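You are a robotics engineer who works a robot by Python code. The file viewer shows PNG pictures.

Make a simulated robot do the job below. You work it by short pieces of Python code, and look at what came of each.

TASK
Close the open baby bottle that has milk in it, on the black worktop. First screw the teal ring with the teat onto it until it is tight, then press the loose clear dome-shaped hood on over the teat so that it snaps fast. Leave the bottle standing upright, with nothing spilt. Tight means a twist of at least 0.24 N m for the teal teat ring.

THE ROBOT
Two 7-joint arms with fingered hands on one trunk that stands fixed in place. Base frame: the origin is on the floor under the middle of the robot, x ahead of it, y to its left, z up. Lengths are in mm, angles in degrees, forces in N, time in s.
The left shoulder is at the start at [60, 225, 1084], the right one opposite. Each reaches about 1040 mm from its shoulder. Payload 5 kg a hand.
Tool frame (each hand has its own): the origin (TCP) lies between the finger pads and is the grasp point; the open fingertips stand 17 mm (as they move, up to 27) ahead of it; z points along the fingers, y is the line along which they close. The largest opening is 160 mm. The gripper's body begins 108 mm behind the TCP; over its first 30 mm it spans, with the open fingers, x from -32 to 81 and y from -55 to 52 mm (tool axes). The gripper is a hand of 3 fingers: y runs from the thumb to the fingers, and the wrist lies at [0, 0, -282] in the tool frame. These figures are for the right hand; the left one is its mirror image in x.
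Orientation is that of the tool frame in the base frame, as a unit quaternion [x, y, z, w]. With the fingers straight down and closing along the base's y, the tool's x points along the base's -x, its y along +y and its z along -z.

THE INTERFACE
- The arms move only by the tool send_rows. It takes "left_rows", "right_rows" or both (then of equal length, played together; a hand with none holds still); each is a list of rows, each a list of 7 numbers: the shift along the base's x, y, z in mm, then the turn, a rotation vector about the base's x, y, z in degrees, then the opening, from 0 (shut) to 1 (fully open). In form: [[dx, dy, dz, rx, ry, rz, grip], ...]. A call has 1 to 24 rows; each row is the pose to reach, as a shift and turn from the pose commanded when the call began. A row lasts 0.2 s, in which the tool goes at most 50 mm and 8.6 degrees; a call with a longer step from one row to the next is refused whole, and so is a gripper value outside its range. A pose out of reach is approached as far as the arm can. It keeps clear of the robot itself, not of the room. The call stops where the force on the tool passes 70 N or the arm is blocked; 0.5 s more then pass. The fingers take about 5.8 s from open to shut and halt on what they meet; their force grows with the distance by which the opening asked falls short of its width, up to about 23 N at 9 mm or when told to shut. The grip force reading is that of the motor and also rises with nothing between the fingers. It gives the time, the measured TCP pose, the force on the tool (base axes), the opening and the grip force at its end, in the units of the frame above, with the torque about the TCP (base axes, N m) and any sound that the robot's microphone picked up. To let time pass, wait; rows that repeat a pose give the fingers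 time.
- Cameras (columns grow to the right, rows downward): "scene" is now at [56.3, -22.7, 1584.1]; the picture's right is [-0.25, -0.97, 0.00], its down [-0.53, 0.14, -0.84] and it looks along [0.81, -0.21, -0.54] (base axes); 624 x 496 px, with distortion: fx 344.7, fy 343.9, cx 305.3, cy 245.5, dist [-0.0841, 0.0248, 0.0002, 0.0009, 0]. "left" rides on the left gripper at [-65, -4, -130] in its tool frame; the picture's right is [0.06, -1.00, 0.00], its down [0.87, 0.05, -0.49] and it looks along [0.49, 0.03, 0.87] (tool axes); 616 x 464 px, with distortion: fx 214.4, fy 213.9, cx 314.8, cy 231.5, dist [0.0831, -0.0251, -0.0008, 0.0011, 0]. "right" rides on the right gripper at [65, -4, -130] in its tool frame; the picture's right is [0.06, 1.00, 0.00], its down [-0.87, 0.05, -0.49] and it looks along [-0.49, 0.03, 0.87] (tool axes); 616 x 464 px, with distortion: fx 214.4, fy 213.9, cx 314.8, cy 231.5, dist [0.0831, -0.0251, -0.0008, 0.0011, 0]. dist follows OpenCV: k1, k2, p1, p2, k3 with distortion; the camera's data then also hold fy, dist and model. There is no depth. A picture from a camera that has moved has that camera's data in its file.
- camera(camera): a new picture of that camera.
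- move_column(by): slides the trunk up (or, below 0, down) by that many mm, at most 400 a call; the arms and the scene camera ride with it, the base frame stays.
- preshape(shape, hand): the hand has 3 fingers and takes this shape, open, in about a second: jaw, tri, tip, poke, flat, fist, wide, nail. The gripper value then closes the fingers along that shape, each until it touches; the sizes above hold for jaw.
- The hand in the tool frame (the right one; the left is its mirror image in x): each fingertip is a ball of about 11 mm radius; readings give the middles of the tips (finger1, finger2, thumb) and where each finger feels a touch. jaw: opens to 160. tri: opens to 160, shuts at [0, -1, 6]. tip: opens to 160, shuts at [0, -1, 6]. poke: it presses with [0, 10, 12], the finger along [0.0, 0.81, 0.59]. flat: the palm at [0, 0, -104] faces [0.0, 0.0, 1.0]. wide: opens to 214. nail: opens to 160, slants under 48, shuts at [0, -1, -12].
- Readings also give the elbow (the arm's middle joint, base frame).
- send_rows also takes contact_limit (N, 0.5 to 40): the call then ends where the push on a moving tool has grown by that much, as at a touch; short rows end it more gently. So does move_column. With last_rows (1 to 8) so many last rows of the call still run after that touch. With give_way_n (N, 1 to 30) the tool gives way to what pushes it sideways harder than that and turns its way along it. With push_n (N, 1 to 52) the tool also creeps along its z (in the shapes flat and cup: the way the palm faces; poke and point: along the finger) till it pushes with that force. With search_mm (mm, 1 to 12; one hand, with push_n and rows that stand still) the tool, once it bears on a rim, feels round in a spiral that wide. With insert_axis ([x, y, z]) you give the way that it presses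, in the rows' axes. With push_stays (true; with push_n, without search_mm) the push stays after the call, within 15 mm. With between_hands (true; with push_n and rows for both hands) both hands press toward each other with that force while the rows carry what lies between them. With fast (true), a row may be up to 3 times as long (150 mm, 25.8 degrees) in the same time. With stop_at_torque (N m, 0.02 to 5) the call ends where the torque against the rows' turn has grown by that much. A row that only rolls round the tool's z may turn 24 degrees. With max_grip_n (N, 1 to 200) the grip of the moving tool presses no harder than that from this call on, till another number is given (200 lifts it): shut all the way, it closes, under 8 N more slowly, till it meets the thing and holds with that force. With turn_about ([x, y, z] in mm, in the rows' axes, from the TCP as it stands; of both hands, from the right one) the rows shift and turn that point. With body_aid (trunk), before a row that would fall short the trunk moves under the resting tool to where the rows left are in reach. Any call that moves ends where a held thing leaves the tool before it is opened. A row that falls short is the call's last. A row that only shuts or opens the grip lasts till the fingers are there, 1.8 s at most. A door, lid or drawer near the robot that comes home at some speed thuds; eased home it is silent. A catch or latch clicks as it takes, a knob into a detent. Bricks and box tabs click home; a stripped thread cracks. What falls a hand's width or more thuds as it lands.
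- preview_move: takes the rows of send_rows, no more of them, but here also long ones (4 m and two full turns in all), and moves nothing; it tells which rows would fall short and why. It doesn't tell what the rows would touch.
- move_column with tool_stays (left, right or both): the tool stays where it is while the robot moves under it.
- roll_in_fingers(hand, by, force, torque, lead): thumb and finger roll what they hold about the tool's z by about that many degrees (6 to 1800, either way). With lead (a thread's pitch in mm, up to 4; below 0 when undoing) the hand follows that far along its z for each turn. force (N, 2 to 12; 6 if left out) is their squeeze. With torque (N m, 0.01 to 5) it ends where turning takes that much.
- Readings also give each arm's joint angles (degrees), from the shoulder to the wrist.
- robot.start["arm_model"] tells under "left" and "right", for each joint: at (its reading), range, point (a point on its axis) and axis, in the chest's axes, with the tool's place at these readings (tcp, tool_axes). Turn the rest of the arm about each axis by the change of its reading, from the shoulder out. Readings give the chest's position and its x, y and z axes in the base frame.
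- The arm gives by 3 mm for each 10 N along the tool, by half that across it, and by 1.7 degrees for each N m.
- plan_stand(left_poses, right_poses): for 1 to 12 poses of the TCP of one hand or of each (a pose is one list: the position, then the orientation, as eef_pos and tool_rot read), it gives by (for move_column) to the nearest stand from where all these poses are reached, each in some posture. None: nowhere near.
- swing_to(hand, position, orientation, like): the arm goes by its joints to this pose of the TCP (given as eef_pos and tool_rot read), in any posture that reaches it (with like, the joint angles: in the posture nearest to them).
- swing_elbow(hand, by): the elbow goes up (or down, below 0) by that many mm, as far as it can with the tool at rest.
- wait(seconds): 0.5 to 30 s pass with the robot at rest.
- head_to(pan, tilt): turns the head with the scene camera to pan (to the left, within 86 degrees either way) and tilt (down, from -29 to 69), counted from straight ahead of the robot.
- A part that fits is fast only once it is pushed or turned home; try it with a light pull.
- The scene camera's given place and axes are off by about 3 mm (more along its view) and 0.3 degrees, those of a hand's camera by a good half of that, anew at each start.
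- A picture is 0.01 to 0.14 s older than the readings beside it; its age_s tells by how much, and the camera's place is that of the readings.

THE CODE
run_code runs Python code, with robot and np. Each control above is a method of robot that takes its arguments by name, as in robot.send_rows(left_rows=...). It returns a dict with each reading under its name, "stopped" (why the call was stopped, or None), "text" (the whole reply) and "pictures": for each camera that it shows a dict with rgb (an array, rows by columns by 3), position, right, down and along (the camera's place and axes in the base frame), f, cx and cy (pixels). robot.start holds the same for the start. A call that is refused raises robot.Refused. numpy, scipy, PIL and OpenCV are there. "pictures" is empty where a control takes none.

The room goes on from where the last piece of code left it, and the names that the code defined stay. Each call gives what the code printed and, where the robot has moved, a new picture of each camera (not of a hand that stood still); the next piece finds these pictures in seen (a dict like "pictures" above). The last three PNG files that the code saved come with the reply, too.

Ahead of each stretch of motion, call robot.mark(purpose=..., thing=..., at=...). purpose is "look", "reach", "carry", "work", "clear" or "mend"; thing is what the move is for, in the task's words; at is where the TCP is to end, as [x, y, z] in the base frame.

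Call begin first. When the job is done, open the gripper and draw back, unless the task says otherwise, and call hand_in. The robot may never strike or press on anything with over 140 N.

Request:
begin()

```text
The code runs in /workdir/runs/start0.
t: 0.0
left_eef_pos: [527.2, 75.4, 1124.2]
left_tool_rot: [0.0, 1.0, 0.0, 0.0]
left_force: [-0.8, 0.0, 0.3]
left_torque: [0.02, 0.01, 0.01]
left_opening: 159.8
left_gripper_force: 0.0
left_shape: jaw
left_fingertips: [[-15.0, 91.3, 5.6], [14.7, 91.1, 6.3], [-0.4, -92.3, 4.8]]
left_joint angles: [-28.8, 22.5, -0.8, 90.8, -45.1, 91.9, 96.3]
left_elbow: [224.8, 260.7, 1449.1]
right_eef_pos: [494.7, -408.3, 1188.2]
right_tool_rot: [0.0, 1.0, 0.0, 0.0]
right_force: [1.2, 1.0, -0.3]
right_torque: [0.02, -0.01, 0.0]
right_opening: 160.0
right_gripper_force: 0.0
right_shape: jaw
right_fingertips: [[15.2, 90.1, 7.4], [-15.0, 90.3, 6.1], [0.0, -92.2, 5.0]]
right_joint angles: [11.1, 6.2, 6.4, 85.2, -54.0, 105.4, -127.2]
right_elbow: [141.4, -371.0, 1449.7]
trunk travel left (down, up): [-472.0, 118.0]
chest position: [0.3, -0.5, 1082.6]
chest axes: [[1.0, 0.0, -0.0001], [0.0, 1.0, 0.0001], [0.0001, -0.0001, 1.0]]
head pan, tilt: [-14.7, 32.9]
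at 0 s; pictures: scene, right, left
```

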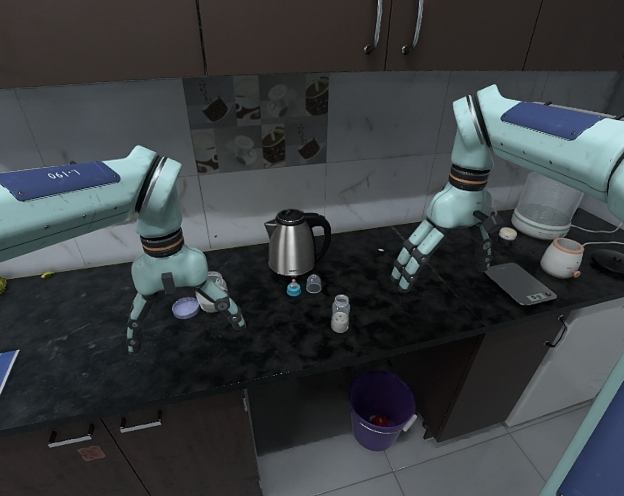

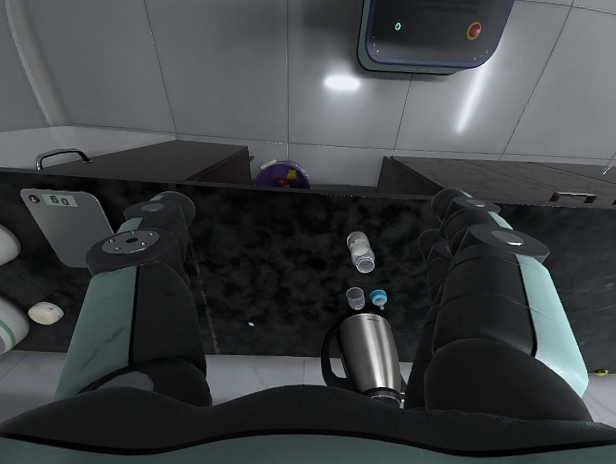

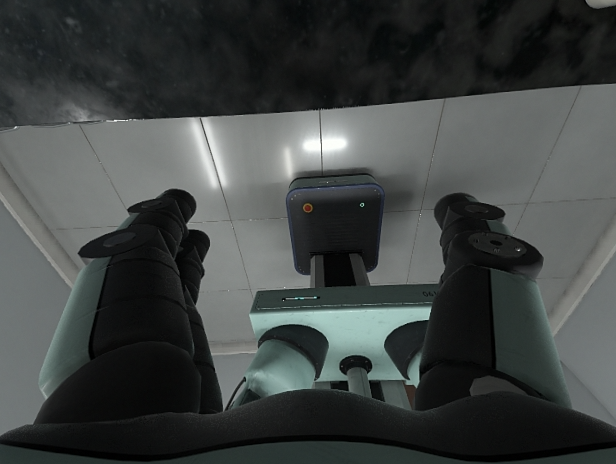

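```python
import cv2, json
from PIL import Image
S=robot.start
print(S.keys())
P=S['pictures']
for k,v in P.items():
    print(k,{a:(b if a!='rgb' else b.shape) for a,b in v.items()})
print(S['arm_model'])
def crop(pic,x0,y0,x1,y1,s,name):
    im=Image.fromarray(pic['rgb'][y0:y1,x0:x1]).resize(((x1-x0)*s,(y1-y0)*s),Image.BICUBIC); im.save(name)
crop(P['scene'],260,255,370,345,9,'a.png')
crop(P['right'],320,220,420,330,9,'b.png')
```

```text
dict_keys(['stopped', 'text', 't', 'left_eef_pos', 'left_tool_rot', 'left_force', 'left_torque', 'left_opening', 'left_gripper_force', 'left_shape', 'left_fingertips', 'left_joint angles', 'left_elbow', 'right_eef_pos', 'right_tool_rot', 'right_force', 'right_torque', 'right_opening', 'right_gripper_force', 'right_shape', 'right_fingertips', 'right_joint angles', 'right_elbow', 'trunk travel left (down, up)', 'chest position', 'chest axes', 'head pan, tilt', 'pictures', 'arm_model'])
scene {'position': array([  56.3,  -22.7, 1584.1]), 'right': array([-0.2532, -0.9674,  0.    ]), 'down': array([-0.5256,  0.1376, -0.8395]), 'along': array([ 0.8122, -0.2125, -0.5434]), 'f': 344.7, 'cx': 305.3, 'cy': 245.5, 'fy': 343.9, 'dist': array([-0.0841,  0.0248,  0.0002,  0.0009,  0.    ]), 'model': 'radial', 'age_s': 0.036, 'rgb': (496, 624, 3)}
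right {'position': array([ 430. , -414.5, 1319.4]), 'right': array([-6.210e-02,  9.981e-01,  1.000e-04]), 'down': array([0.8692, 0.0541, 0.4915]), 'along': array([ 0.4905,  0.0307, -0.8709]), 'f': 214.4, 'cx': 314.8, 'cy': 231.5, 'fy': 213.9, 'dist': array([ 0.0831, -0.0251, -0.0008,  0.0011,  0.    ]), 'model': 'radial', 'age_s': 0.029, 'rgb': (464, 616, 3)}
left {'position': array([ 591.8,   73. , 1253.3]), 'right': array([-6.240e-02, -9.981e-01,  3.000e-04]), 'down': array([-0.869 ,  0.0546,  0.4918]), 'along': array([-0.4909,  0.0304, -0.8707]), 'f': 214.4, 'cx': 314.8, 'cy': 231.5, 'fy': 213.9, 'dist': array([ 0.0831, -0.0251, -0.0008,  0.0011,  0.    ]), 'model': 'radial', 'age_s': 0.029, 'rgb': (464, 616, 3)}
{'left': {'at': [-28.84, 22.51, -0.82, 90.84, -45.13, 91.93, 96.32], 'range': [[-129.0, 129.0], [-84.0, 118.0], [-147.0, 147.0], [2.0, 147.0], [-164.0, 164.0], [-164.0, 164.0], [-172.0, 172.0]], 'point': [[59.9, 166.3, -160.4], [59.9, 224.9, 0.1], [100.3, 242.2, 112.3], [226.4, 261.5, 365.9], [331.6, 205.7, 376.6], [526.4, 75.9, 322.6], [526.4, 75.9, 252.6]], 'axis': [[-0.0001, 0.343, 0.9394], [0.4824, 0.8228, -0.3004], [-0.3353, -0.1433, -0.9312], [0.4708, 0.8306, -0.2974], [-0.811, 0.5402, 0.2247], [0.0951, 0.8607, 0.5001], [-0.0002, 0.0001, 1.0]], 'slides': [False, False, False, False, False, False, False], 'tcp': [526.5, 75.9, 40.8], 'tool_axes': [[-1.0, -0.0001, -0.0002], [-0.0001, 1.0, -0.0001], [0.0002, -0.0001, -1.0]]}, 'right': {'at': [11.06, 6.2, 6.41, 85.25, -53.99, 105.39, -127.19], 'range': [[-129.0, 129.0], [-84.0, 118.0], [-147.0, 147.0], [2.0, 147.0], [-164.0, 164.0], [-164.0, 164.0], [-172.0, 172.0]], 'point': [[59.9, -166.2, -160.3], [59.9, -224.8, 0.1], [72.7, -268.2, 111.8], [141.0, -371.0, 367.4], [254.6, -392.5, 398.0], [494.0, -408.9, 385.7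], [494.0, -408.9, 315.7]], 'axis': [[0.0001, 0.3428, -0.9394], [0.1918, 0.9219, 0.3365], [0.1059, -0.3603, 0.9268], [0.0817, 0.932, 0.353], [0.9964, -0.068, -0.051], [0.5235, 0.6898, -0.5002], [0.0001, -0.0001, -1.0]], 'slides': [False, False, False, False, False, False, False], 'tcp': [494.1, -408.9, 104.0], 'tool_axes': [[-1.0, 0.0001, -0.0001], [0.0001, 1.0, -0.0001], [0.0001, -0.0001, -1.0]]}}
at 0 s; pictures: a.png, b.png
```

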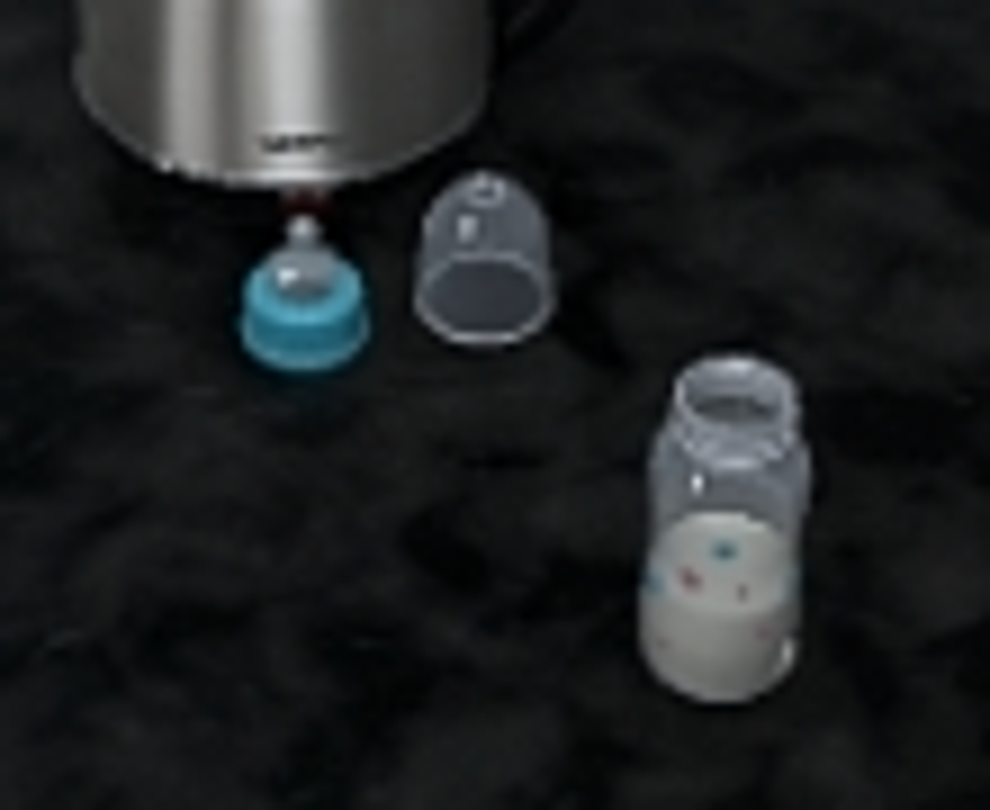

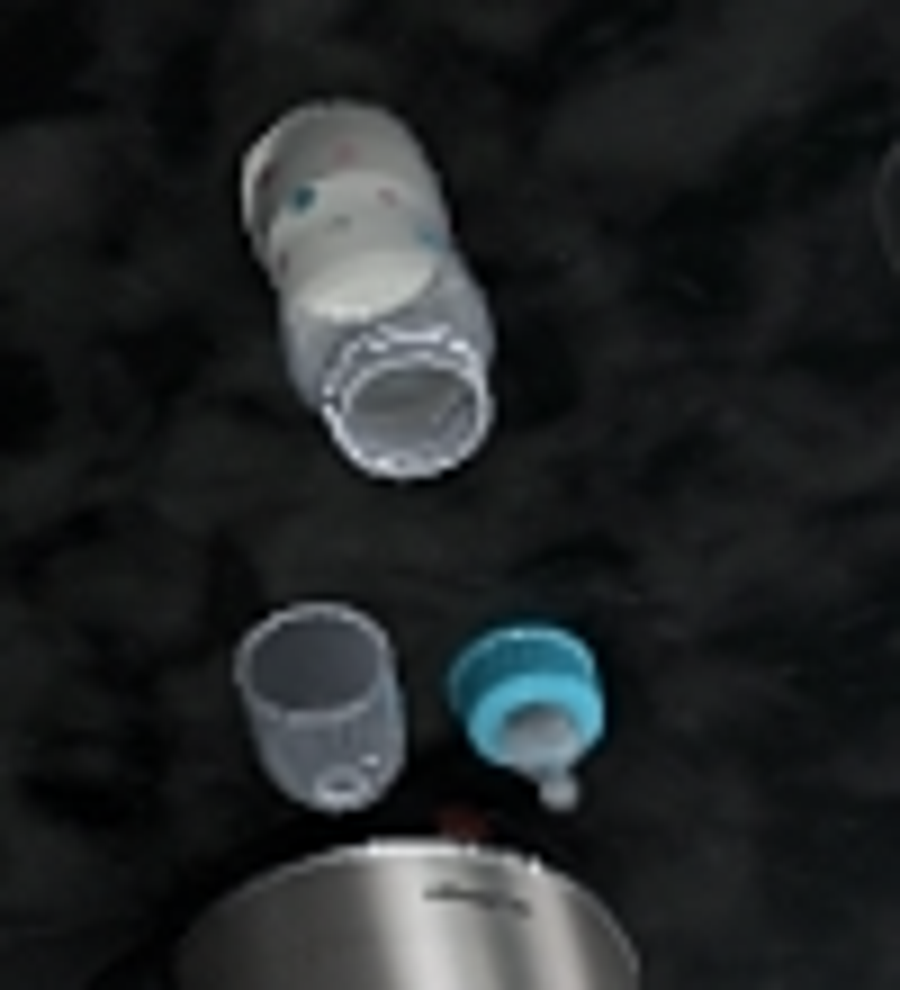

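```python
from scipy.spatial.transform import Rotation as Rot
from scipy.optimize import least_squares
np.set_printoptions(precision=2,suppress=True,linewidth=150)
def K(p): return np.array([[p['f'],0,p['cx']],[0,p.get('fy',p['f']),p['cy']],[0,0,1.]])
def ray(p,u,v):
    n=cv2.undistortPointsIter(np.array([[[u,v]]],float),K(p),np.array(p['dist'],float),None,None,(3,100,1e-9))[0,0]
    d=n[0]*np.array(p['right'])+n[1]*np.array(p['down'])+np.array(p['along'])
    return np.array(p['position'],float),d/np.linalg.norm(d)
def proj(p,X):
    X=np.atleast_2d(np.array(X,float))-p['position']
    C=np.stack([X@p['right'],X@p['down'],X@p['along']],1)
    return cv2.projectPoints(C,np.zeros(3),np.zeros(3),K(p),np.array(p['dist'],float))[0][:,0]
def tri(*rs):
    A=np.zeros((3,3));b=np.zeros(3)
    for o,d in rs:
        M=np.eye(3)-np.outer(d,d);A+=M;b+=M@o
    X=np.linalg.solve(A,b)
    return X,[np.linalg.norm(np.cross(X-o,d)) for o,d in rs]
def onz(r,z): o,d=r; return o+d*(z-o[2])/d[2]
def cp(x0,y0,s): return lambda X,Y:(x0+(X+.5)/s-.5,y0+(Y+.5)/s-.5)
a=cp(260,255,9);b=cp(320,220,9)
sc,rc=P['scene'],P['right']
for n,pa,pb in [('mouth',(736,390),(409,418)),('hoodbase',(485,297),(315,661)),('hoodtop',(486,187),(340,787)),('teat tip',(303,228),(560,795)),('ringtop',(305,287),(537,722)),('ringbase',(305,325),(520,677)),('milk',(722,560),(362,245)),('bottom',(718,645),(335,180))]:
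    print(n,tri(ray(sc,*a(*pa)),ray(rc,*b(*pb))))
```

```text
mouth (array([ 706.12, -292.74,  964.75]), [np.float64(0.4877432035360428), np.float64(0.48774320353613704)])
hoodbase (array([ 891.48, -268.88,  856.03]), [np.float64(0.4602743141963773), np.float64(0.4602743141964482)])
hoodtop (array([ 893.72, -269.19,  904.93]), [np.float64(0.4521436823260971), np.float64(0.452143682326043)])
teat tip (array([ 893.28, -201.98,  901.85]), [np.float64(0.8626985033274704), np.float64(0.862698503327151)])
ringtop (array([ 891.82, -201.98,  875.43]), [np.float64(0.28725772859570875), np.float64(0.2872577285956843)])
ringbase (array([ 892.9 , -201.99,  856.25]), [np.float64(0.20506835821246028), np.float64(0.205068358212524)])
milk (array([ 703.13, -291.47,  897.39]), [np.float64(0.7306564359363712), np.float64(0.7306564359364593)])
bottom (array([ 704.84, -292.21,  859.8 ]), [np.float64(0.637829079442389), np.float64(0.6378290794423959)])
at 0 s; pictures: none, as the robot has not moved
```

```python
def circ(c,r,n=72,ax=None):
    t=np.linspace(0,2*np.pi,n);
    return np.array(c)+np.stack([r*np.cos(t),r*np.sin(t),0*t],1)
def overlay(p,box,s,curves,name,gain=1.0):
    x0,y0,x1,y1=box
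    im=np.array(Image.fromarray(p['rgb'][y0:y1,x0:x1]).resize(((x1-x0)*s,(y1-y0)*s),Image.BICUBIC))
    if gain!=1: im=(255*(im/255.)**(1/gain)).astype(np.uint8)
    im=np.ascontiguousarray(im)
    for C in curves:
        uv=(proj(p,C)-[x0,y0]+.5)*s-.5
        for q in uv: cv2.circle(im,(int(round(q[0])),int(round(q[1]))),1,(255,0,0),-1)
    Image.fromarray(im).save(name)
cs=[circ([706,-292.7,965],19),circ([705,-292.3,857],25),circ([705.5,-292.5,938],25),circ([891.5,-268.9,856],23.5),circ([892.5,-202,856],22.5),circ([892.5,-202,873],21.5)]
overlay(sc,(260,255,370,345),9,cs,'a.png');overlay(rc,(320,220,420,330),9,cs,'b.png')
overlay(sc,(150,190,370,345),5,[],'c.png',1.8)
```

```text
at 0 s; pictures: a.png, b.png, c.png
```

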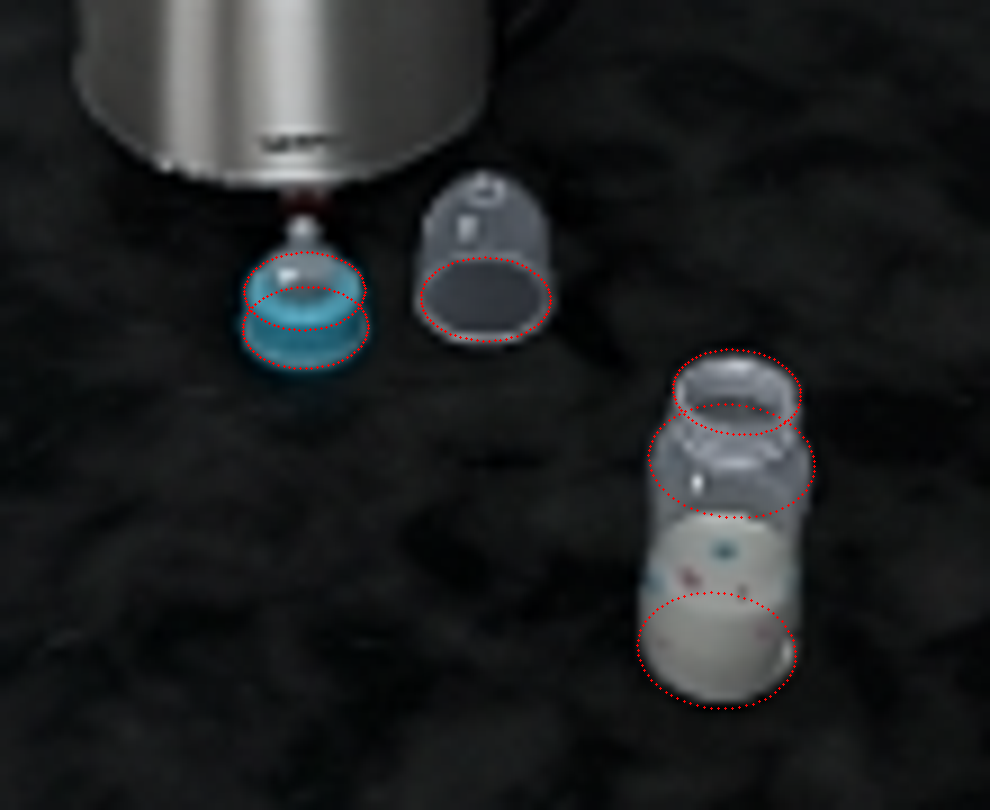

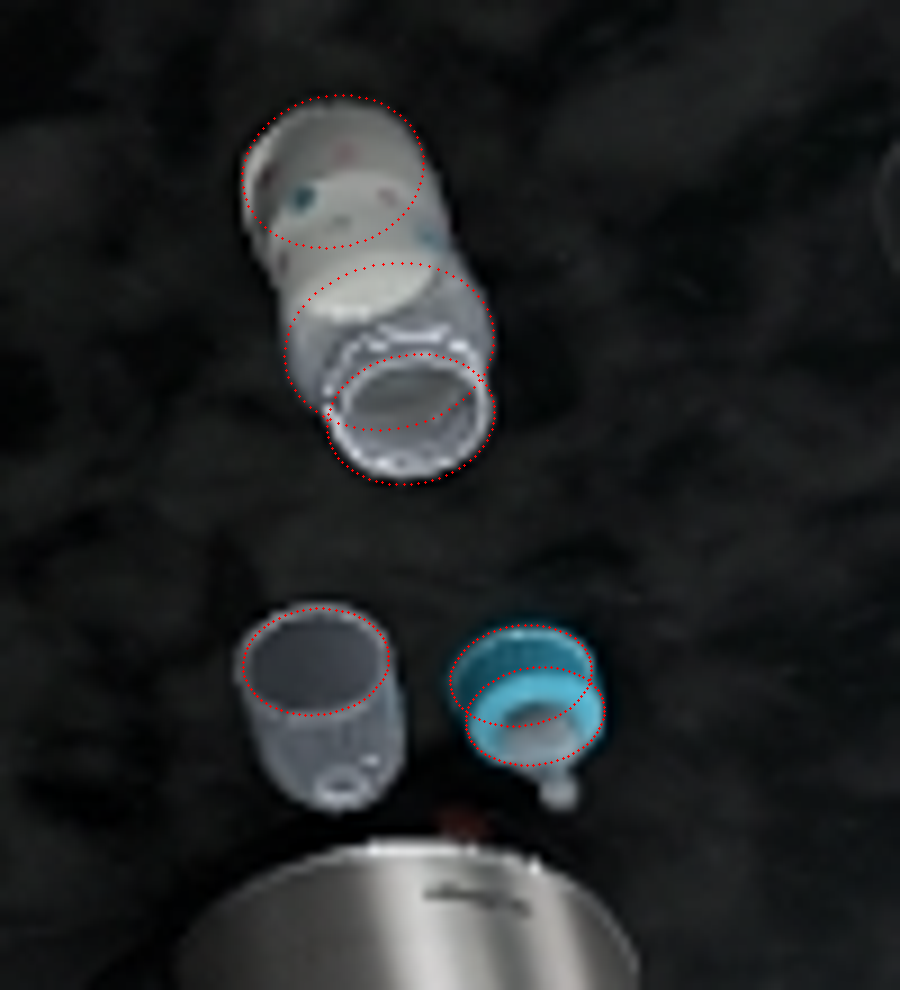

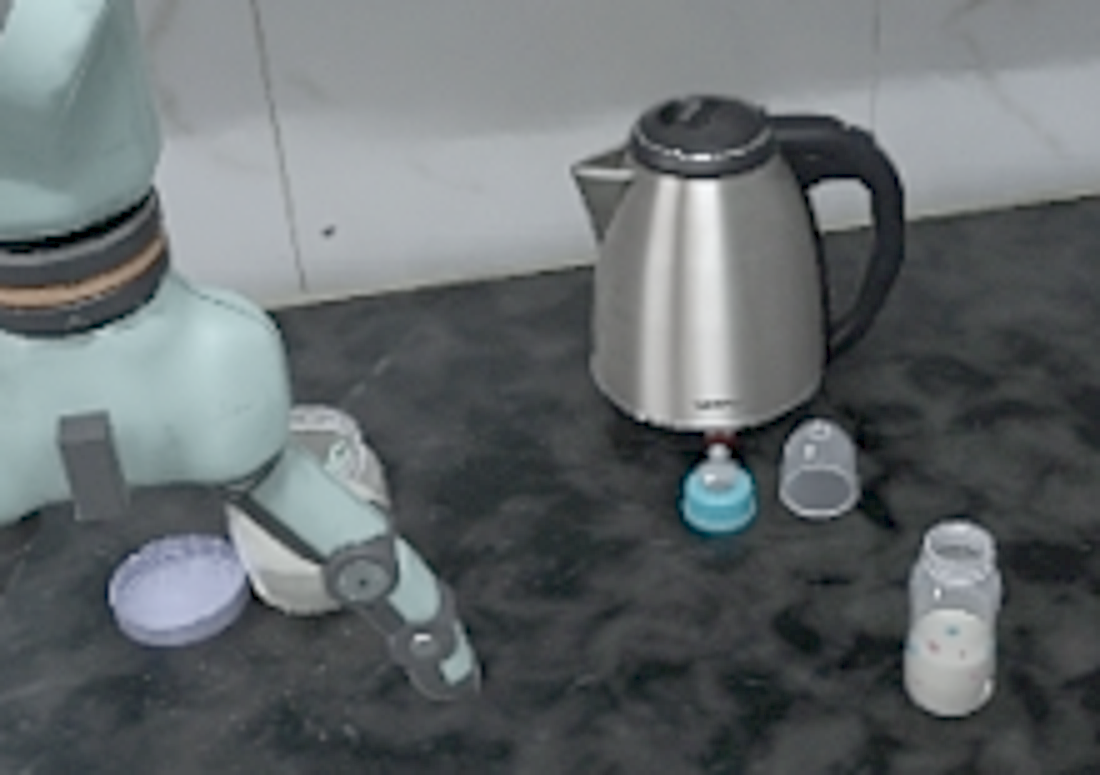

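```python
c=cp(150,190,5)
print('logo',tri(ray(sc,*a(297,143)),ray(rc,*b(475,898))))
print('lamp',tri(ray(sc,*a(308,203)),ray(rc,*b(462,825))))
for q in [(592,365),(620,408),(700,430),(780,415),(822,375)]: print('kettle rim',onz(ray(sc,*c(*q)),880))
for q in [(0,433),(245,384),(400,349),(560,313)]: print('edge',onz(ray(sc,*q),855))
print('tin',onz(ray(sc,*c(310,570)),855),'lid',onz(ray(sc,*c(180,595)),860))
print('wall',onz(ray(sc,*c(450,283)),855))
overlay(sc,(110,230,260,365),7,[],'a.png',1.8)
overlay(sc,(380,170,510,300),7,[],'b.png',1.8)
overlay(rc,(300,270,440,420),6,[circ([1018,-235,880],78),circ([1018,-235,856],78)],'c.png',2.2)
```

```text
logo (array([ 954.7 , -213.84,  891.37]), [np.float64(0.22805386613415837), np.float64(0.22805386613423864)])
lamp (array([ 944.39, -215.15,  871.15]), [np.float64(0.5566039461471518), np.float64(0.5566039461471275)])
kettle rim [1035.05 -143.99  880.  ]
kettle rim [ 981.05 -154.07  880.  ]
kettle rim [ 943.88 -201.12  880.  ]
kettle rim [ 946.31 -256.58  880.  ]
kettle rim [ 983.04 -296.3   880.  ]
edge [582.1  533.01 855.  ]
edge [584.2   -9.59 855.  ]
edge [ 586.71 -423.73  855.  ]
edge [ 575.59 -970.55  855.  ]
tin [897.55  58.42 855.  ] lid [888.21 136.39 860.  ]
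wall [1205.99  -59.05  855.  ]
at 0 s; pictures: a.png, b.png, c.png
```

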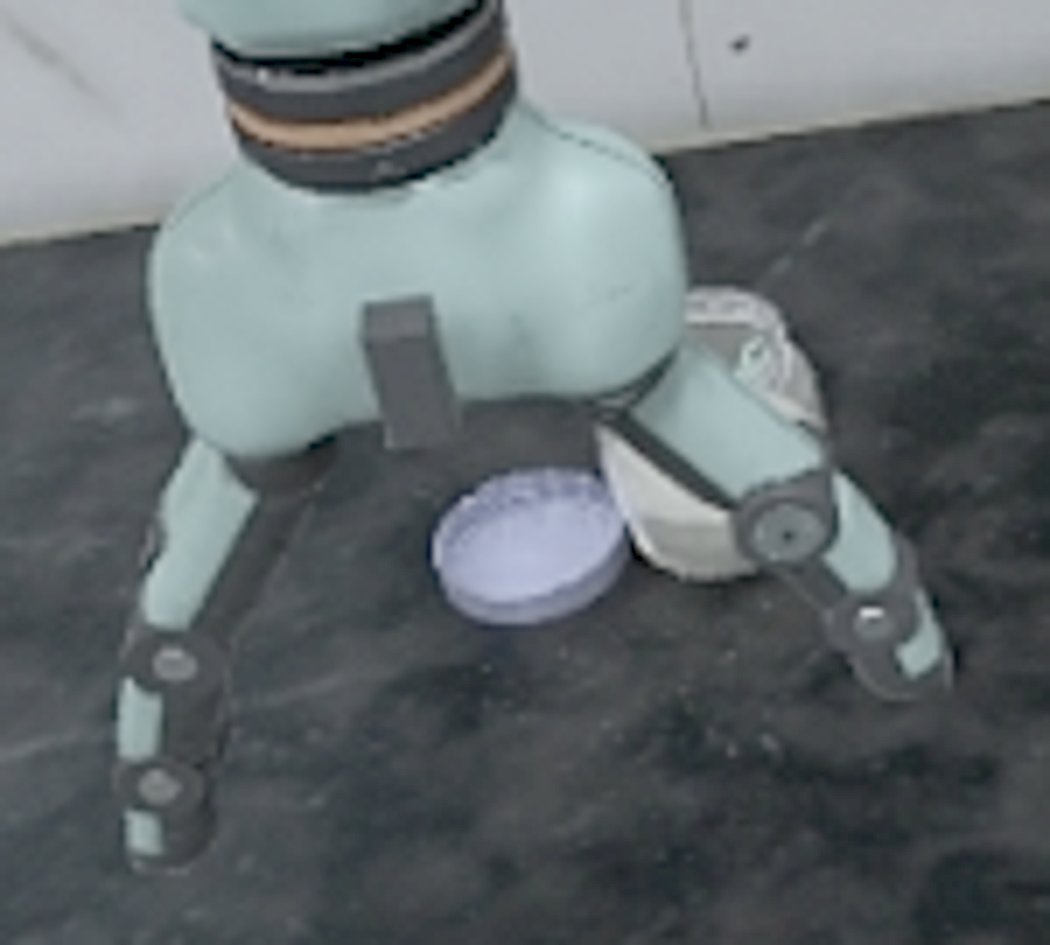

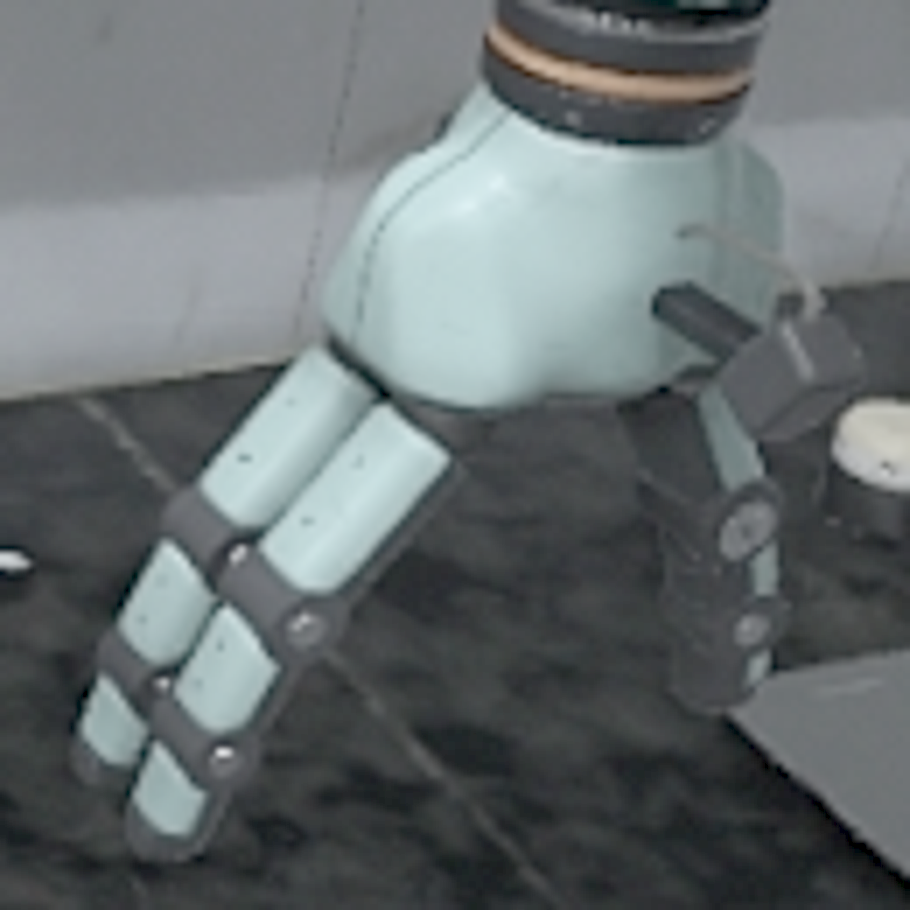

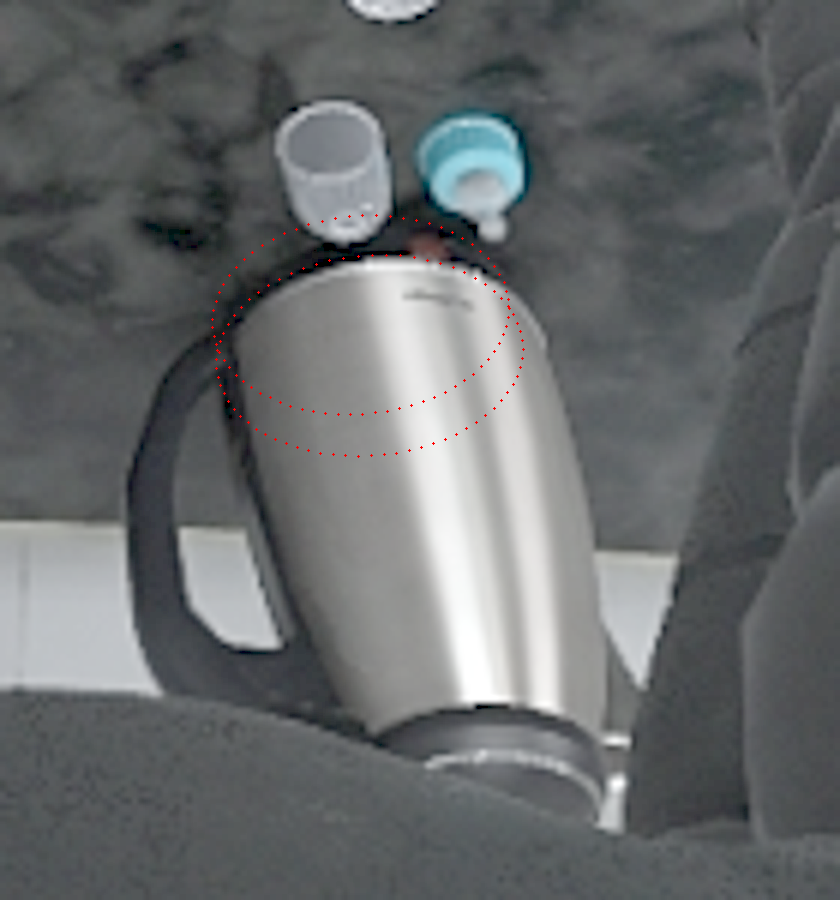

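```python
DOWN=Rot.from_quat([0,1,0,0])
def Rz(d): return Rot.from_euler('z',d,degrees=True)
def Ry(d): return Rot.from_euler('y',d,degrees=True)
def lean(az,t): # tool z leans toward azimuth az by t
    return Rz(az)*Ry(-t)*Rz(-az)
def Rr(phi,az,t): return lean(az,t)*Rz(-phi)*DOWN
def Rl(yaw,pitch): return Rz(yaw)*Ry(-pitch)*DOWN
cmd={h:[np.array(S[h+'_eef_pos'],float),Rot.from_quat(S[h+'_tool_rot']),1.0] for h in('left','right')}
def mkrows(h,poses):
    p0,R0,_=cmd[h]
    return [[*map(float,np.array(p)-p0),*map(float,(R*R0.inv()).as_rotvec(degrees=True)),float(g)] for p,R,g in poses]
def ease(n):
    t=np.arange(1,n+1)/n; return t*t*(3-2*t)
def show(r,hs=('left','right')):
    print('t',r['t'],'stopped',r['stopped'],'chest',r['chest position'])
    for h in hs:
        print(h,{k[len(h)+1:]:v for k,v in r.items() if k.startswith(h+'_')})
    ex={k:v for k,v in r.items() if not k.startswith(('left_','right_')) and k not in S}
    if ex: print(ex)
    print(r['text'].splitlines()[0] if not r['text'].startswith('t:') else '')
def go(left=None,right=None,**kw):
    global last
    ar={}
    if left: ar['left_rows']=mkrows('left',left)
    if right: ar['right_rows']=mkrows('right',right)
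    r=robot.send_rows(**ar,**kw); last=r
    for h,ps in(('left',left),('right',right)):
        if ps:
            if r['stopped'] or 'push_n' in kw or 'give_way_n' in kw: cmd[h]=[np.array(r[h+'_eef_pos'],float),Rot.from_quat(r[h+'_tool_rot']),ps[-1][2]]
            else: cmd[h]=[np.array(ps[-1][0],float),ps[-1][1],ps[-1][2]]
    show(r); return r
for t in (18,20,22):
    R=Rr(38,-26,t)
    print(t,R.apply([[15,30,6],[-15,30,6],[0,-33,5]])[:,2],robot.plan_stand(right_poses=[[891,-202,873,*R.as_quat()]])['text'])
    print(robot.preview_move(right_rows=mkrows('right',[([860,-188,960],R,.35),([891,-202,873],R,.35)]))['text'])
RL=Rl(-72,80); zl=RL.apply([0,0,1])
print(robot.preview_move(left_rows=mkrows('left',[(np.array([705,-292,900])-80*zl,RL,.55),(np.array([705,-292,900]),RL,.55)]))['text'])
```

```text
18 [-8.31  0.76 -6.88] by: None
every row is in reach
right fingertips at the last pose, as now bent (base frame): [[936.0, -123.0, 867.0], [958.0, -141.0, 876.0], [836.0, -276.0, 862.0]]
20 [-8.52  1.51 -7.05] by: None
every row is in reach
right fingertips at the last pose, as now bent (base frame): [[936.0, -123.0, 868.0], [958.0, -141.0, 878.0], [836.0, -276.0, 861.0]]
22 [-8.72  2.27 -7.21] by: None
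every row is in reach
right fingertips at the last pose, as now bent (base frame): [[936.0, -124.0, 868.0], [958.0, -141.0, 879.0], [837.0, -277.0, 861.0]]
every row is in reach
left fingertips at the last pose, as now bent (base frame): [[794.0, -272.0, 914.0], [792.0, -267.0, 885.0], [618.0, -325.0, 900.0]]
at 0 s; pictures: scene
```

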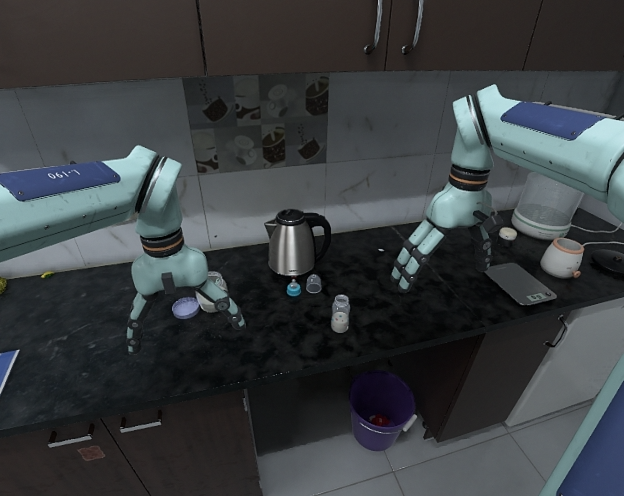

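```python
for t in (12,14,16,18,24,26,28,30):
    R=Rr(38,-26,t)
    w=np.array([891,-202,873])+R.apply([0,0,-282])
    print(t,np.linalg.norm(w-[60,-225,1083]),robot.plan_stand(right_poses=[[891,-202,873,*R.as_quat()]])['text'])
    print('   ',robot.preview_move(right_rows=mkrows('right',[([891,-202,873],R,.35)]))['text'].split('right fingertips')[0])
AM=S['arm_model']
def fk(h,q):
    m=AM[h];pts=np.array(m['point']+[m['tcp']],float);ax=np.array(m['axis'],float);T=np.array(m['tool_axes'],float)
    for i in range(7):
        R=Rot.from_rotvec(ax[i]/np.linalg.norm(ax[i])*np.radians(q[i]-m['at'][i]))
        pts[i+1:]=pts[i]+R.apply(pts[i+1:]-pts[i]);T=R.apply(T)
        if i<6: ax[i+1:]=R.apply(ax[i+1:])
    return pts+np.array(S['chest position']),Rot.from_matrix(T.T)
def ik(h,p,R,q0):
    rg=np.array(AM[h]['range'])
    def f(q):
        pts,T=fk(h,q);return np.r_[pts[-1]-p,5*(T*R.inv()).as_rotvec(degrees=True),.05*(q-q0)]
    r=least_squares(f,np.clip(q0,rg[:,0]+.1,rg[:,1]-.1),bounds=(rg[:,0],rg[:,1]));return r.x,np.linalg.norm(r.fun[:6])
q=np.array(AM['right']['at'])
for s in np.linspace(.1,1,10):
    q,e=ik('right',cmd['right'][0]*(1-s)+s*np.array([891,-202,873]),Rr(38*s,-26,20*s),q)
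print(q,e)
q=np.array(AM['left']['at'])
for s in np.linspace(.1,1,10):
    q,e=ik('left',cmd['left'][0]*(1-s)+s*np.array([705,-292,900]),Rl(-72*s,80*s),q);print(q,e,fk('left',q)[0][[3,5]].ravel())
```

```text
12 782.5992703227322 by: None
    right hand would fall short: row 1 (row 1: the arm is stretched; short by 36.0 mm and 3.0 degrees; no clear posture reaches the last pose from here; it does with the tool turned by [23.0, -18.0, 6.0] degrees about the base axes; with body_aid the robot looks for a place from which the rows are in reach)

14 774.117680124032 by: None
    right hand would fall short: row 1 (row 1: the arm is stretched; short by 22.0 mm and 2.0 degrees; no clear posture reaches the last pose from here; it does with the tool turned by [2.0, -15.0, 2.0] degrees about the base axes; with body_aid the robot looks for a place from which the rows are in reach)

16 765.7135542593801 by: None
    right hand would fall short: row 1 (row 1: the arm is stretched; short by 8.0 mm and 1.0 degrees; no clear posture reaches the last pose from here; it does with the tool turned by [2.0, -15.0, 2.0] degrees about the base axes; with body_aid the robot looks for a place from which the rows are in reach)

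18 757.3998798085095 by: None
    every row is in reach

24 733.1361643182657 by: None
    every row is in reach

26 725.3203683929315 by: None
    every row is in reach

28 717.6644637345464 by: 0.0
    every row is in reach

30 710.1830975431657 by: 0.0
    every row is in reach

[ -5.8   73.44   1.47  30.62 -55.99  74.79 -57.59] 0.0894528470817582
[-30.41  23.18   1.29  95.58 -45.02  78.2  101.15] 0.018652268190133665 [ 226.99  252.82 1449.09  506.04   43.55 1380.84]
[-31.25  24.14   2.89 100.57 -45.78  63.63 106.15] 0.019795028699674564 [ 229.95  245.7  1448.21  487.5    21.21 1350.24]
[-31.64  25.69   3.55 105.26 -47.86  48.28 111.71] 0.02200782424772049 [ 237.03  237.73 1445.23  473.94    7.35 1314.38]
[-32.46  28.16   2.1  109.18 -51.77  31.93 118.77] 0.03013556206116801 [ 248.35  225.51 1439.73  467.44    0.37 1273.5 ]
[-37.33  32.05  -5.98 111.72 -55.94  12.75 128.06] 0.07099760730491696 [ 258.25  196.99 1433.27  469.57   -1.84 1228.  ]
[-45.    38.72 -19.08 112.19 -44.34 -10.08 125.51] 0.0927175669248276 [ 267.19  146.43 1420.27  481.26   -1.68 1178.28]
[-41.79  45.7  -19.1  109.92 -37.59 -27.39 122.08] 0.03171700644925491 [ 302.22  124.41 1389.78  502.72   -1.78 1124.83]
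[-35.29  53.29 -15.13 104.28 -37.22 -40.9  121.52] 0.015196176116543296 [ 347.26  117.19 1345.33  533.68   -4.68 1068.35]
[-28.77  62.13 -10.77  94.73 -41.45 -51.44 124.18] 0.017891553611662076 [ 390.64  114.52 1286.68  573.05  -12.77 1009.47]
[-23.65  72.72  -7.41  80.37 -48.29 -60.3  130.98] 0.028665194038072474 [ 424.06  108.11 1212.92  619.17  -28.07  948.89]
at 0 s; pictures: scene
```

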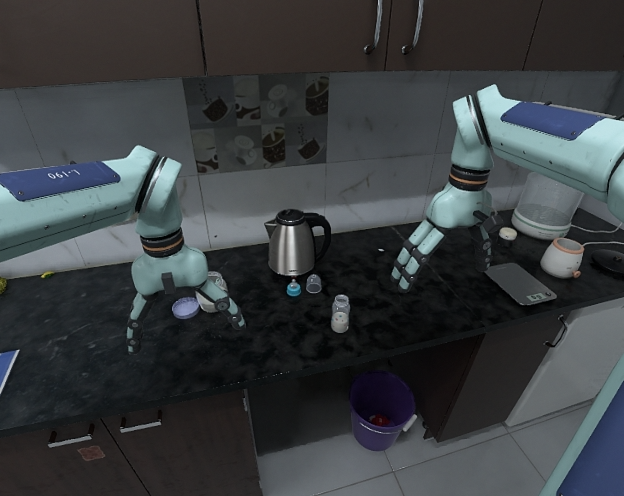

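```python
BOT=np.array([705.3,-292.4,900.]);RING=np.array([892.5,-202,856.])
RR=Rr(38,-26,20)
pl=BOT-75*zl; pr=np.array([868,-190,955.])
n=22;ss=ease(n)
p0=cmd['left'][0];p1=cmd['right'][0]
L=[(p0+(pl-p0)*s+np.array([0,25,0])*4*s*(1-s),Rl(-72*s,80*s),1-.47*min(1,(i+1)/16)) for i,s in enumerate(ss)]
Rw=[(p1+(pr-p1)*s+np.array([0,0,25])*4*s*(1-s),Rr(38*s,-26,20*s),1-.66*min(1,(i+1)/20)) for i,s in enumerate(ss)]
print(robot.preview_move(left_rows=mkrows('left',L),right_rows=mkrows('right',Rw))['text'])
print(max(np.degrees((L[i+1][1]*L[i][1].inv()).magnitude()) for i in range(n-1)))
q=np.array(AM['left']['at'])
for p,R,g in L:
    q,e=ik('left',p,R,q);print(q,p)
```

```text
every row is in reach
left fingertips at the last pose, as now bent (base frame): [[771.0, -202.0, 927.0], [769.0, -197.0, 898.0], [596.0, -255.0, 913.0]]
right fingertips at the last pose, as now bent (base frame): [[913.0, -111.0, 950.0], [935.0, -129.0, 960.0], [813.0, -264.0, 943.0]]
7.31689423503104
[-28.91  22.49  -0.72  91.01 -45.16  91.3   96.41] [ 528.13   74.21 1122.93]
[-29.06  22.31  -0.42  92.08 -45.07  88.88  97.05] [ 530.82   70.74 1119.28]
[-29.26  22.03   0.06  93.8  -44.95  85.01  98.06] [ 535.07   65.12 1113.49]
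[-29.43  21.69   0.67  96.12 -44.84  79.76  99.41] [ 540.73   57.42 1105.8 ]
[-29.5   21.33   1.35  98.96 -44.81  73.24 101.06] [ 547.62   47.7  1096.43]
[-29.42  21.03   2.03 102.21 -44.93  65.51 103.01] [ 555.55   36.   1085.65]
[-29.14  20.92   2.61 105.74 -45.32  56.67 105.29] [ 564.36   22.4  1073.67]
[-28.7   21.13   2.91 109.34 -46.19  46.8  107.99] [ 573.86    7.   1060.74]
[-28.28  21.84   2.62 112.78 -47.79  36.   111.35] [ 583.9   -10.07 1047.09]
[-28.52  23.21   0.9  115.77 -50.42  24.25 115.8 ] [ 594.28  -28.61 1032.97]
[-31.5   25.48  -4.74 118.01 -53.09  10.84 121.33] [ 604.84  -48.38 1018.61]
[-37.14  29.18 -14.18 119.25 -48.1   -4.6  121.14] [ 615.4   -69.07 1004.25]
[-36.85  33.44 -16.7  119.29 -42.79 -17.72 118.56] [625.78 -90.32 990.13]
[-33.64  37.89 -15.64 118.04 -40.49 -28.62 117.27] [ 635.81 -111.71  976.49]
[-29.73  42.52 -13.46 115.56 -40.28 -37.59 117.03] [ 645.32 -132.75  963.56]
[-25.99  47.2  -11.06 112.09 -41.45 -44.77 117.57] [ 654.13 -152.91  951.58]
[-22.8   51.74  -8.86 107.95 -43.47 -50.38 118.73] [ 662.06 -171.61  940.79]
[-20.29  55.94  -7.02 103.55 -45.83 -54.68 120.33] [ 668.94 -188.27  931.43]
[-18.46  59.58  -5.59  99.33 -48.11 -57.93 122.13] [ 674.6  -202.25  923.73]
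[-17.23  62.45  -4.56  95.77 -49.96 -60.24 123.79] [ 678.86 -212.95  917.94]
[-16.51  64.32  -3.93  93.35 -51.19 -61.65 124.98] [ 681.54 -219.77  914.29]
[-16.27  64.98  -3.71  92.48 -51.62 -62.13 125.41] [ 682.48 -222.15  913.02]
at 0 s; pictures: scene
```

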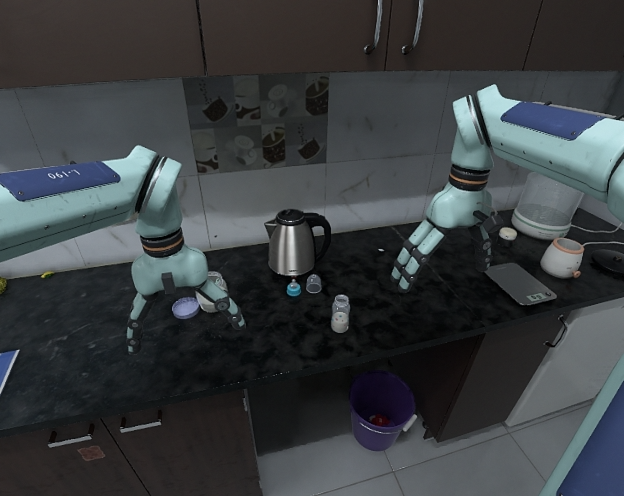

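```python
robot.mark(purpose='reach',thing='teal ring with the teat (right hand); baby bottle (left hand)',at=[891,-202,875])
r=go(left=L,right=Rw)
```

```text
t 4.8 stopped None chest [0.3, -0.4, 1082.9]
left {'eef_pos': [680.8, -221.5, 913.5], 'tool_rot': [0.45, 0.622, -0.378, 0.518], 'force': [-0.5, -0.1, 0.3], 'torque': [-0.06, 0.01, -0.01], 'opening': 84.5, 'gripper_force': 0.0, 'shape': 'jaw', 'fingertips': [[-15.6, 53.5, 5.1], [15.1, 53.4, 6.1], [0.3, -55.0, 5.6]], 'joint angles': [-20.1, 65.3, -8.9, 92.7, -48.0, -66.2, 128.5], 'elbow': [421.7, 151.0, 1252.2]}
right {'eef_pos': [867.8, -189.4, 954.6], 'tool_rot': [0.321, 0.931, -0.02, 0.172], 'force': [0.1, 0.0, 0.9], 'torque': [0.01, 0.02, -0.01], 'opening': 53.8, 'gripper_force': 0.0, 'shape': 'jaw', 'fingertips': [[14.9, 37.7, 6.1], [-15.2, 36.8, 6.0], [-0.1, -38.6, 5.4]], 'joint angles': [-8.4, 63.9, 2.7, 38.9, -58.3, 78.5, -56.4], 'elbow': [433.8, -222.9, 1239.6]}
{"left joints allow a turn about the tool's z of": [360.0, -70.0], "right joints allow a turn about the tool's z of": [240.0, -110.0]}
at 5 s; pictures: scene, right, left
```

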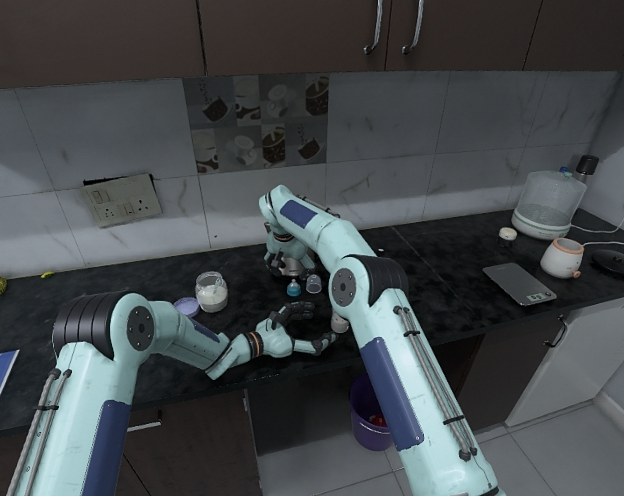

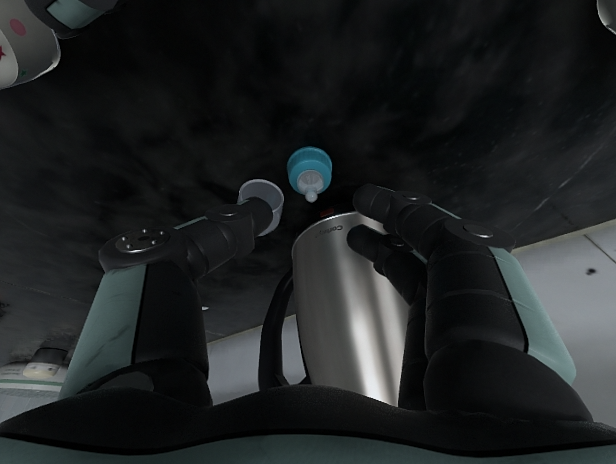

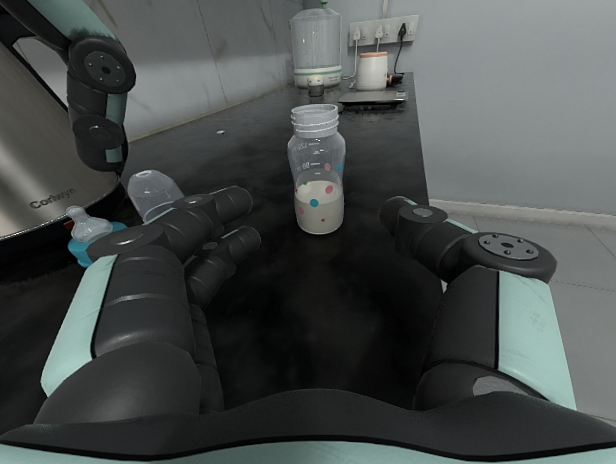

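```python
P1=dict(seen)
cs=[circ([706,-292.7,965],18),circ([705,-292.3,857],25),circ([705.5,-292.5,935],25),circ([891.5,-268.9,856],24.5),circ([892.5,-202,856],22.5),circ([892.5,-202,873],21.5)]
overlay(P1['right'],(225,135,385,255),7,cs,'a.png',1.5)
overlay(P1['left'],(265,95,370,245),7,cs,'b.png',1.2)
overlay(P1['left'],(20,20,220,280),4,cs,'c.png',1.6)
```

```text
at 5 s; pictures: a.png, b.png, c.png
```

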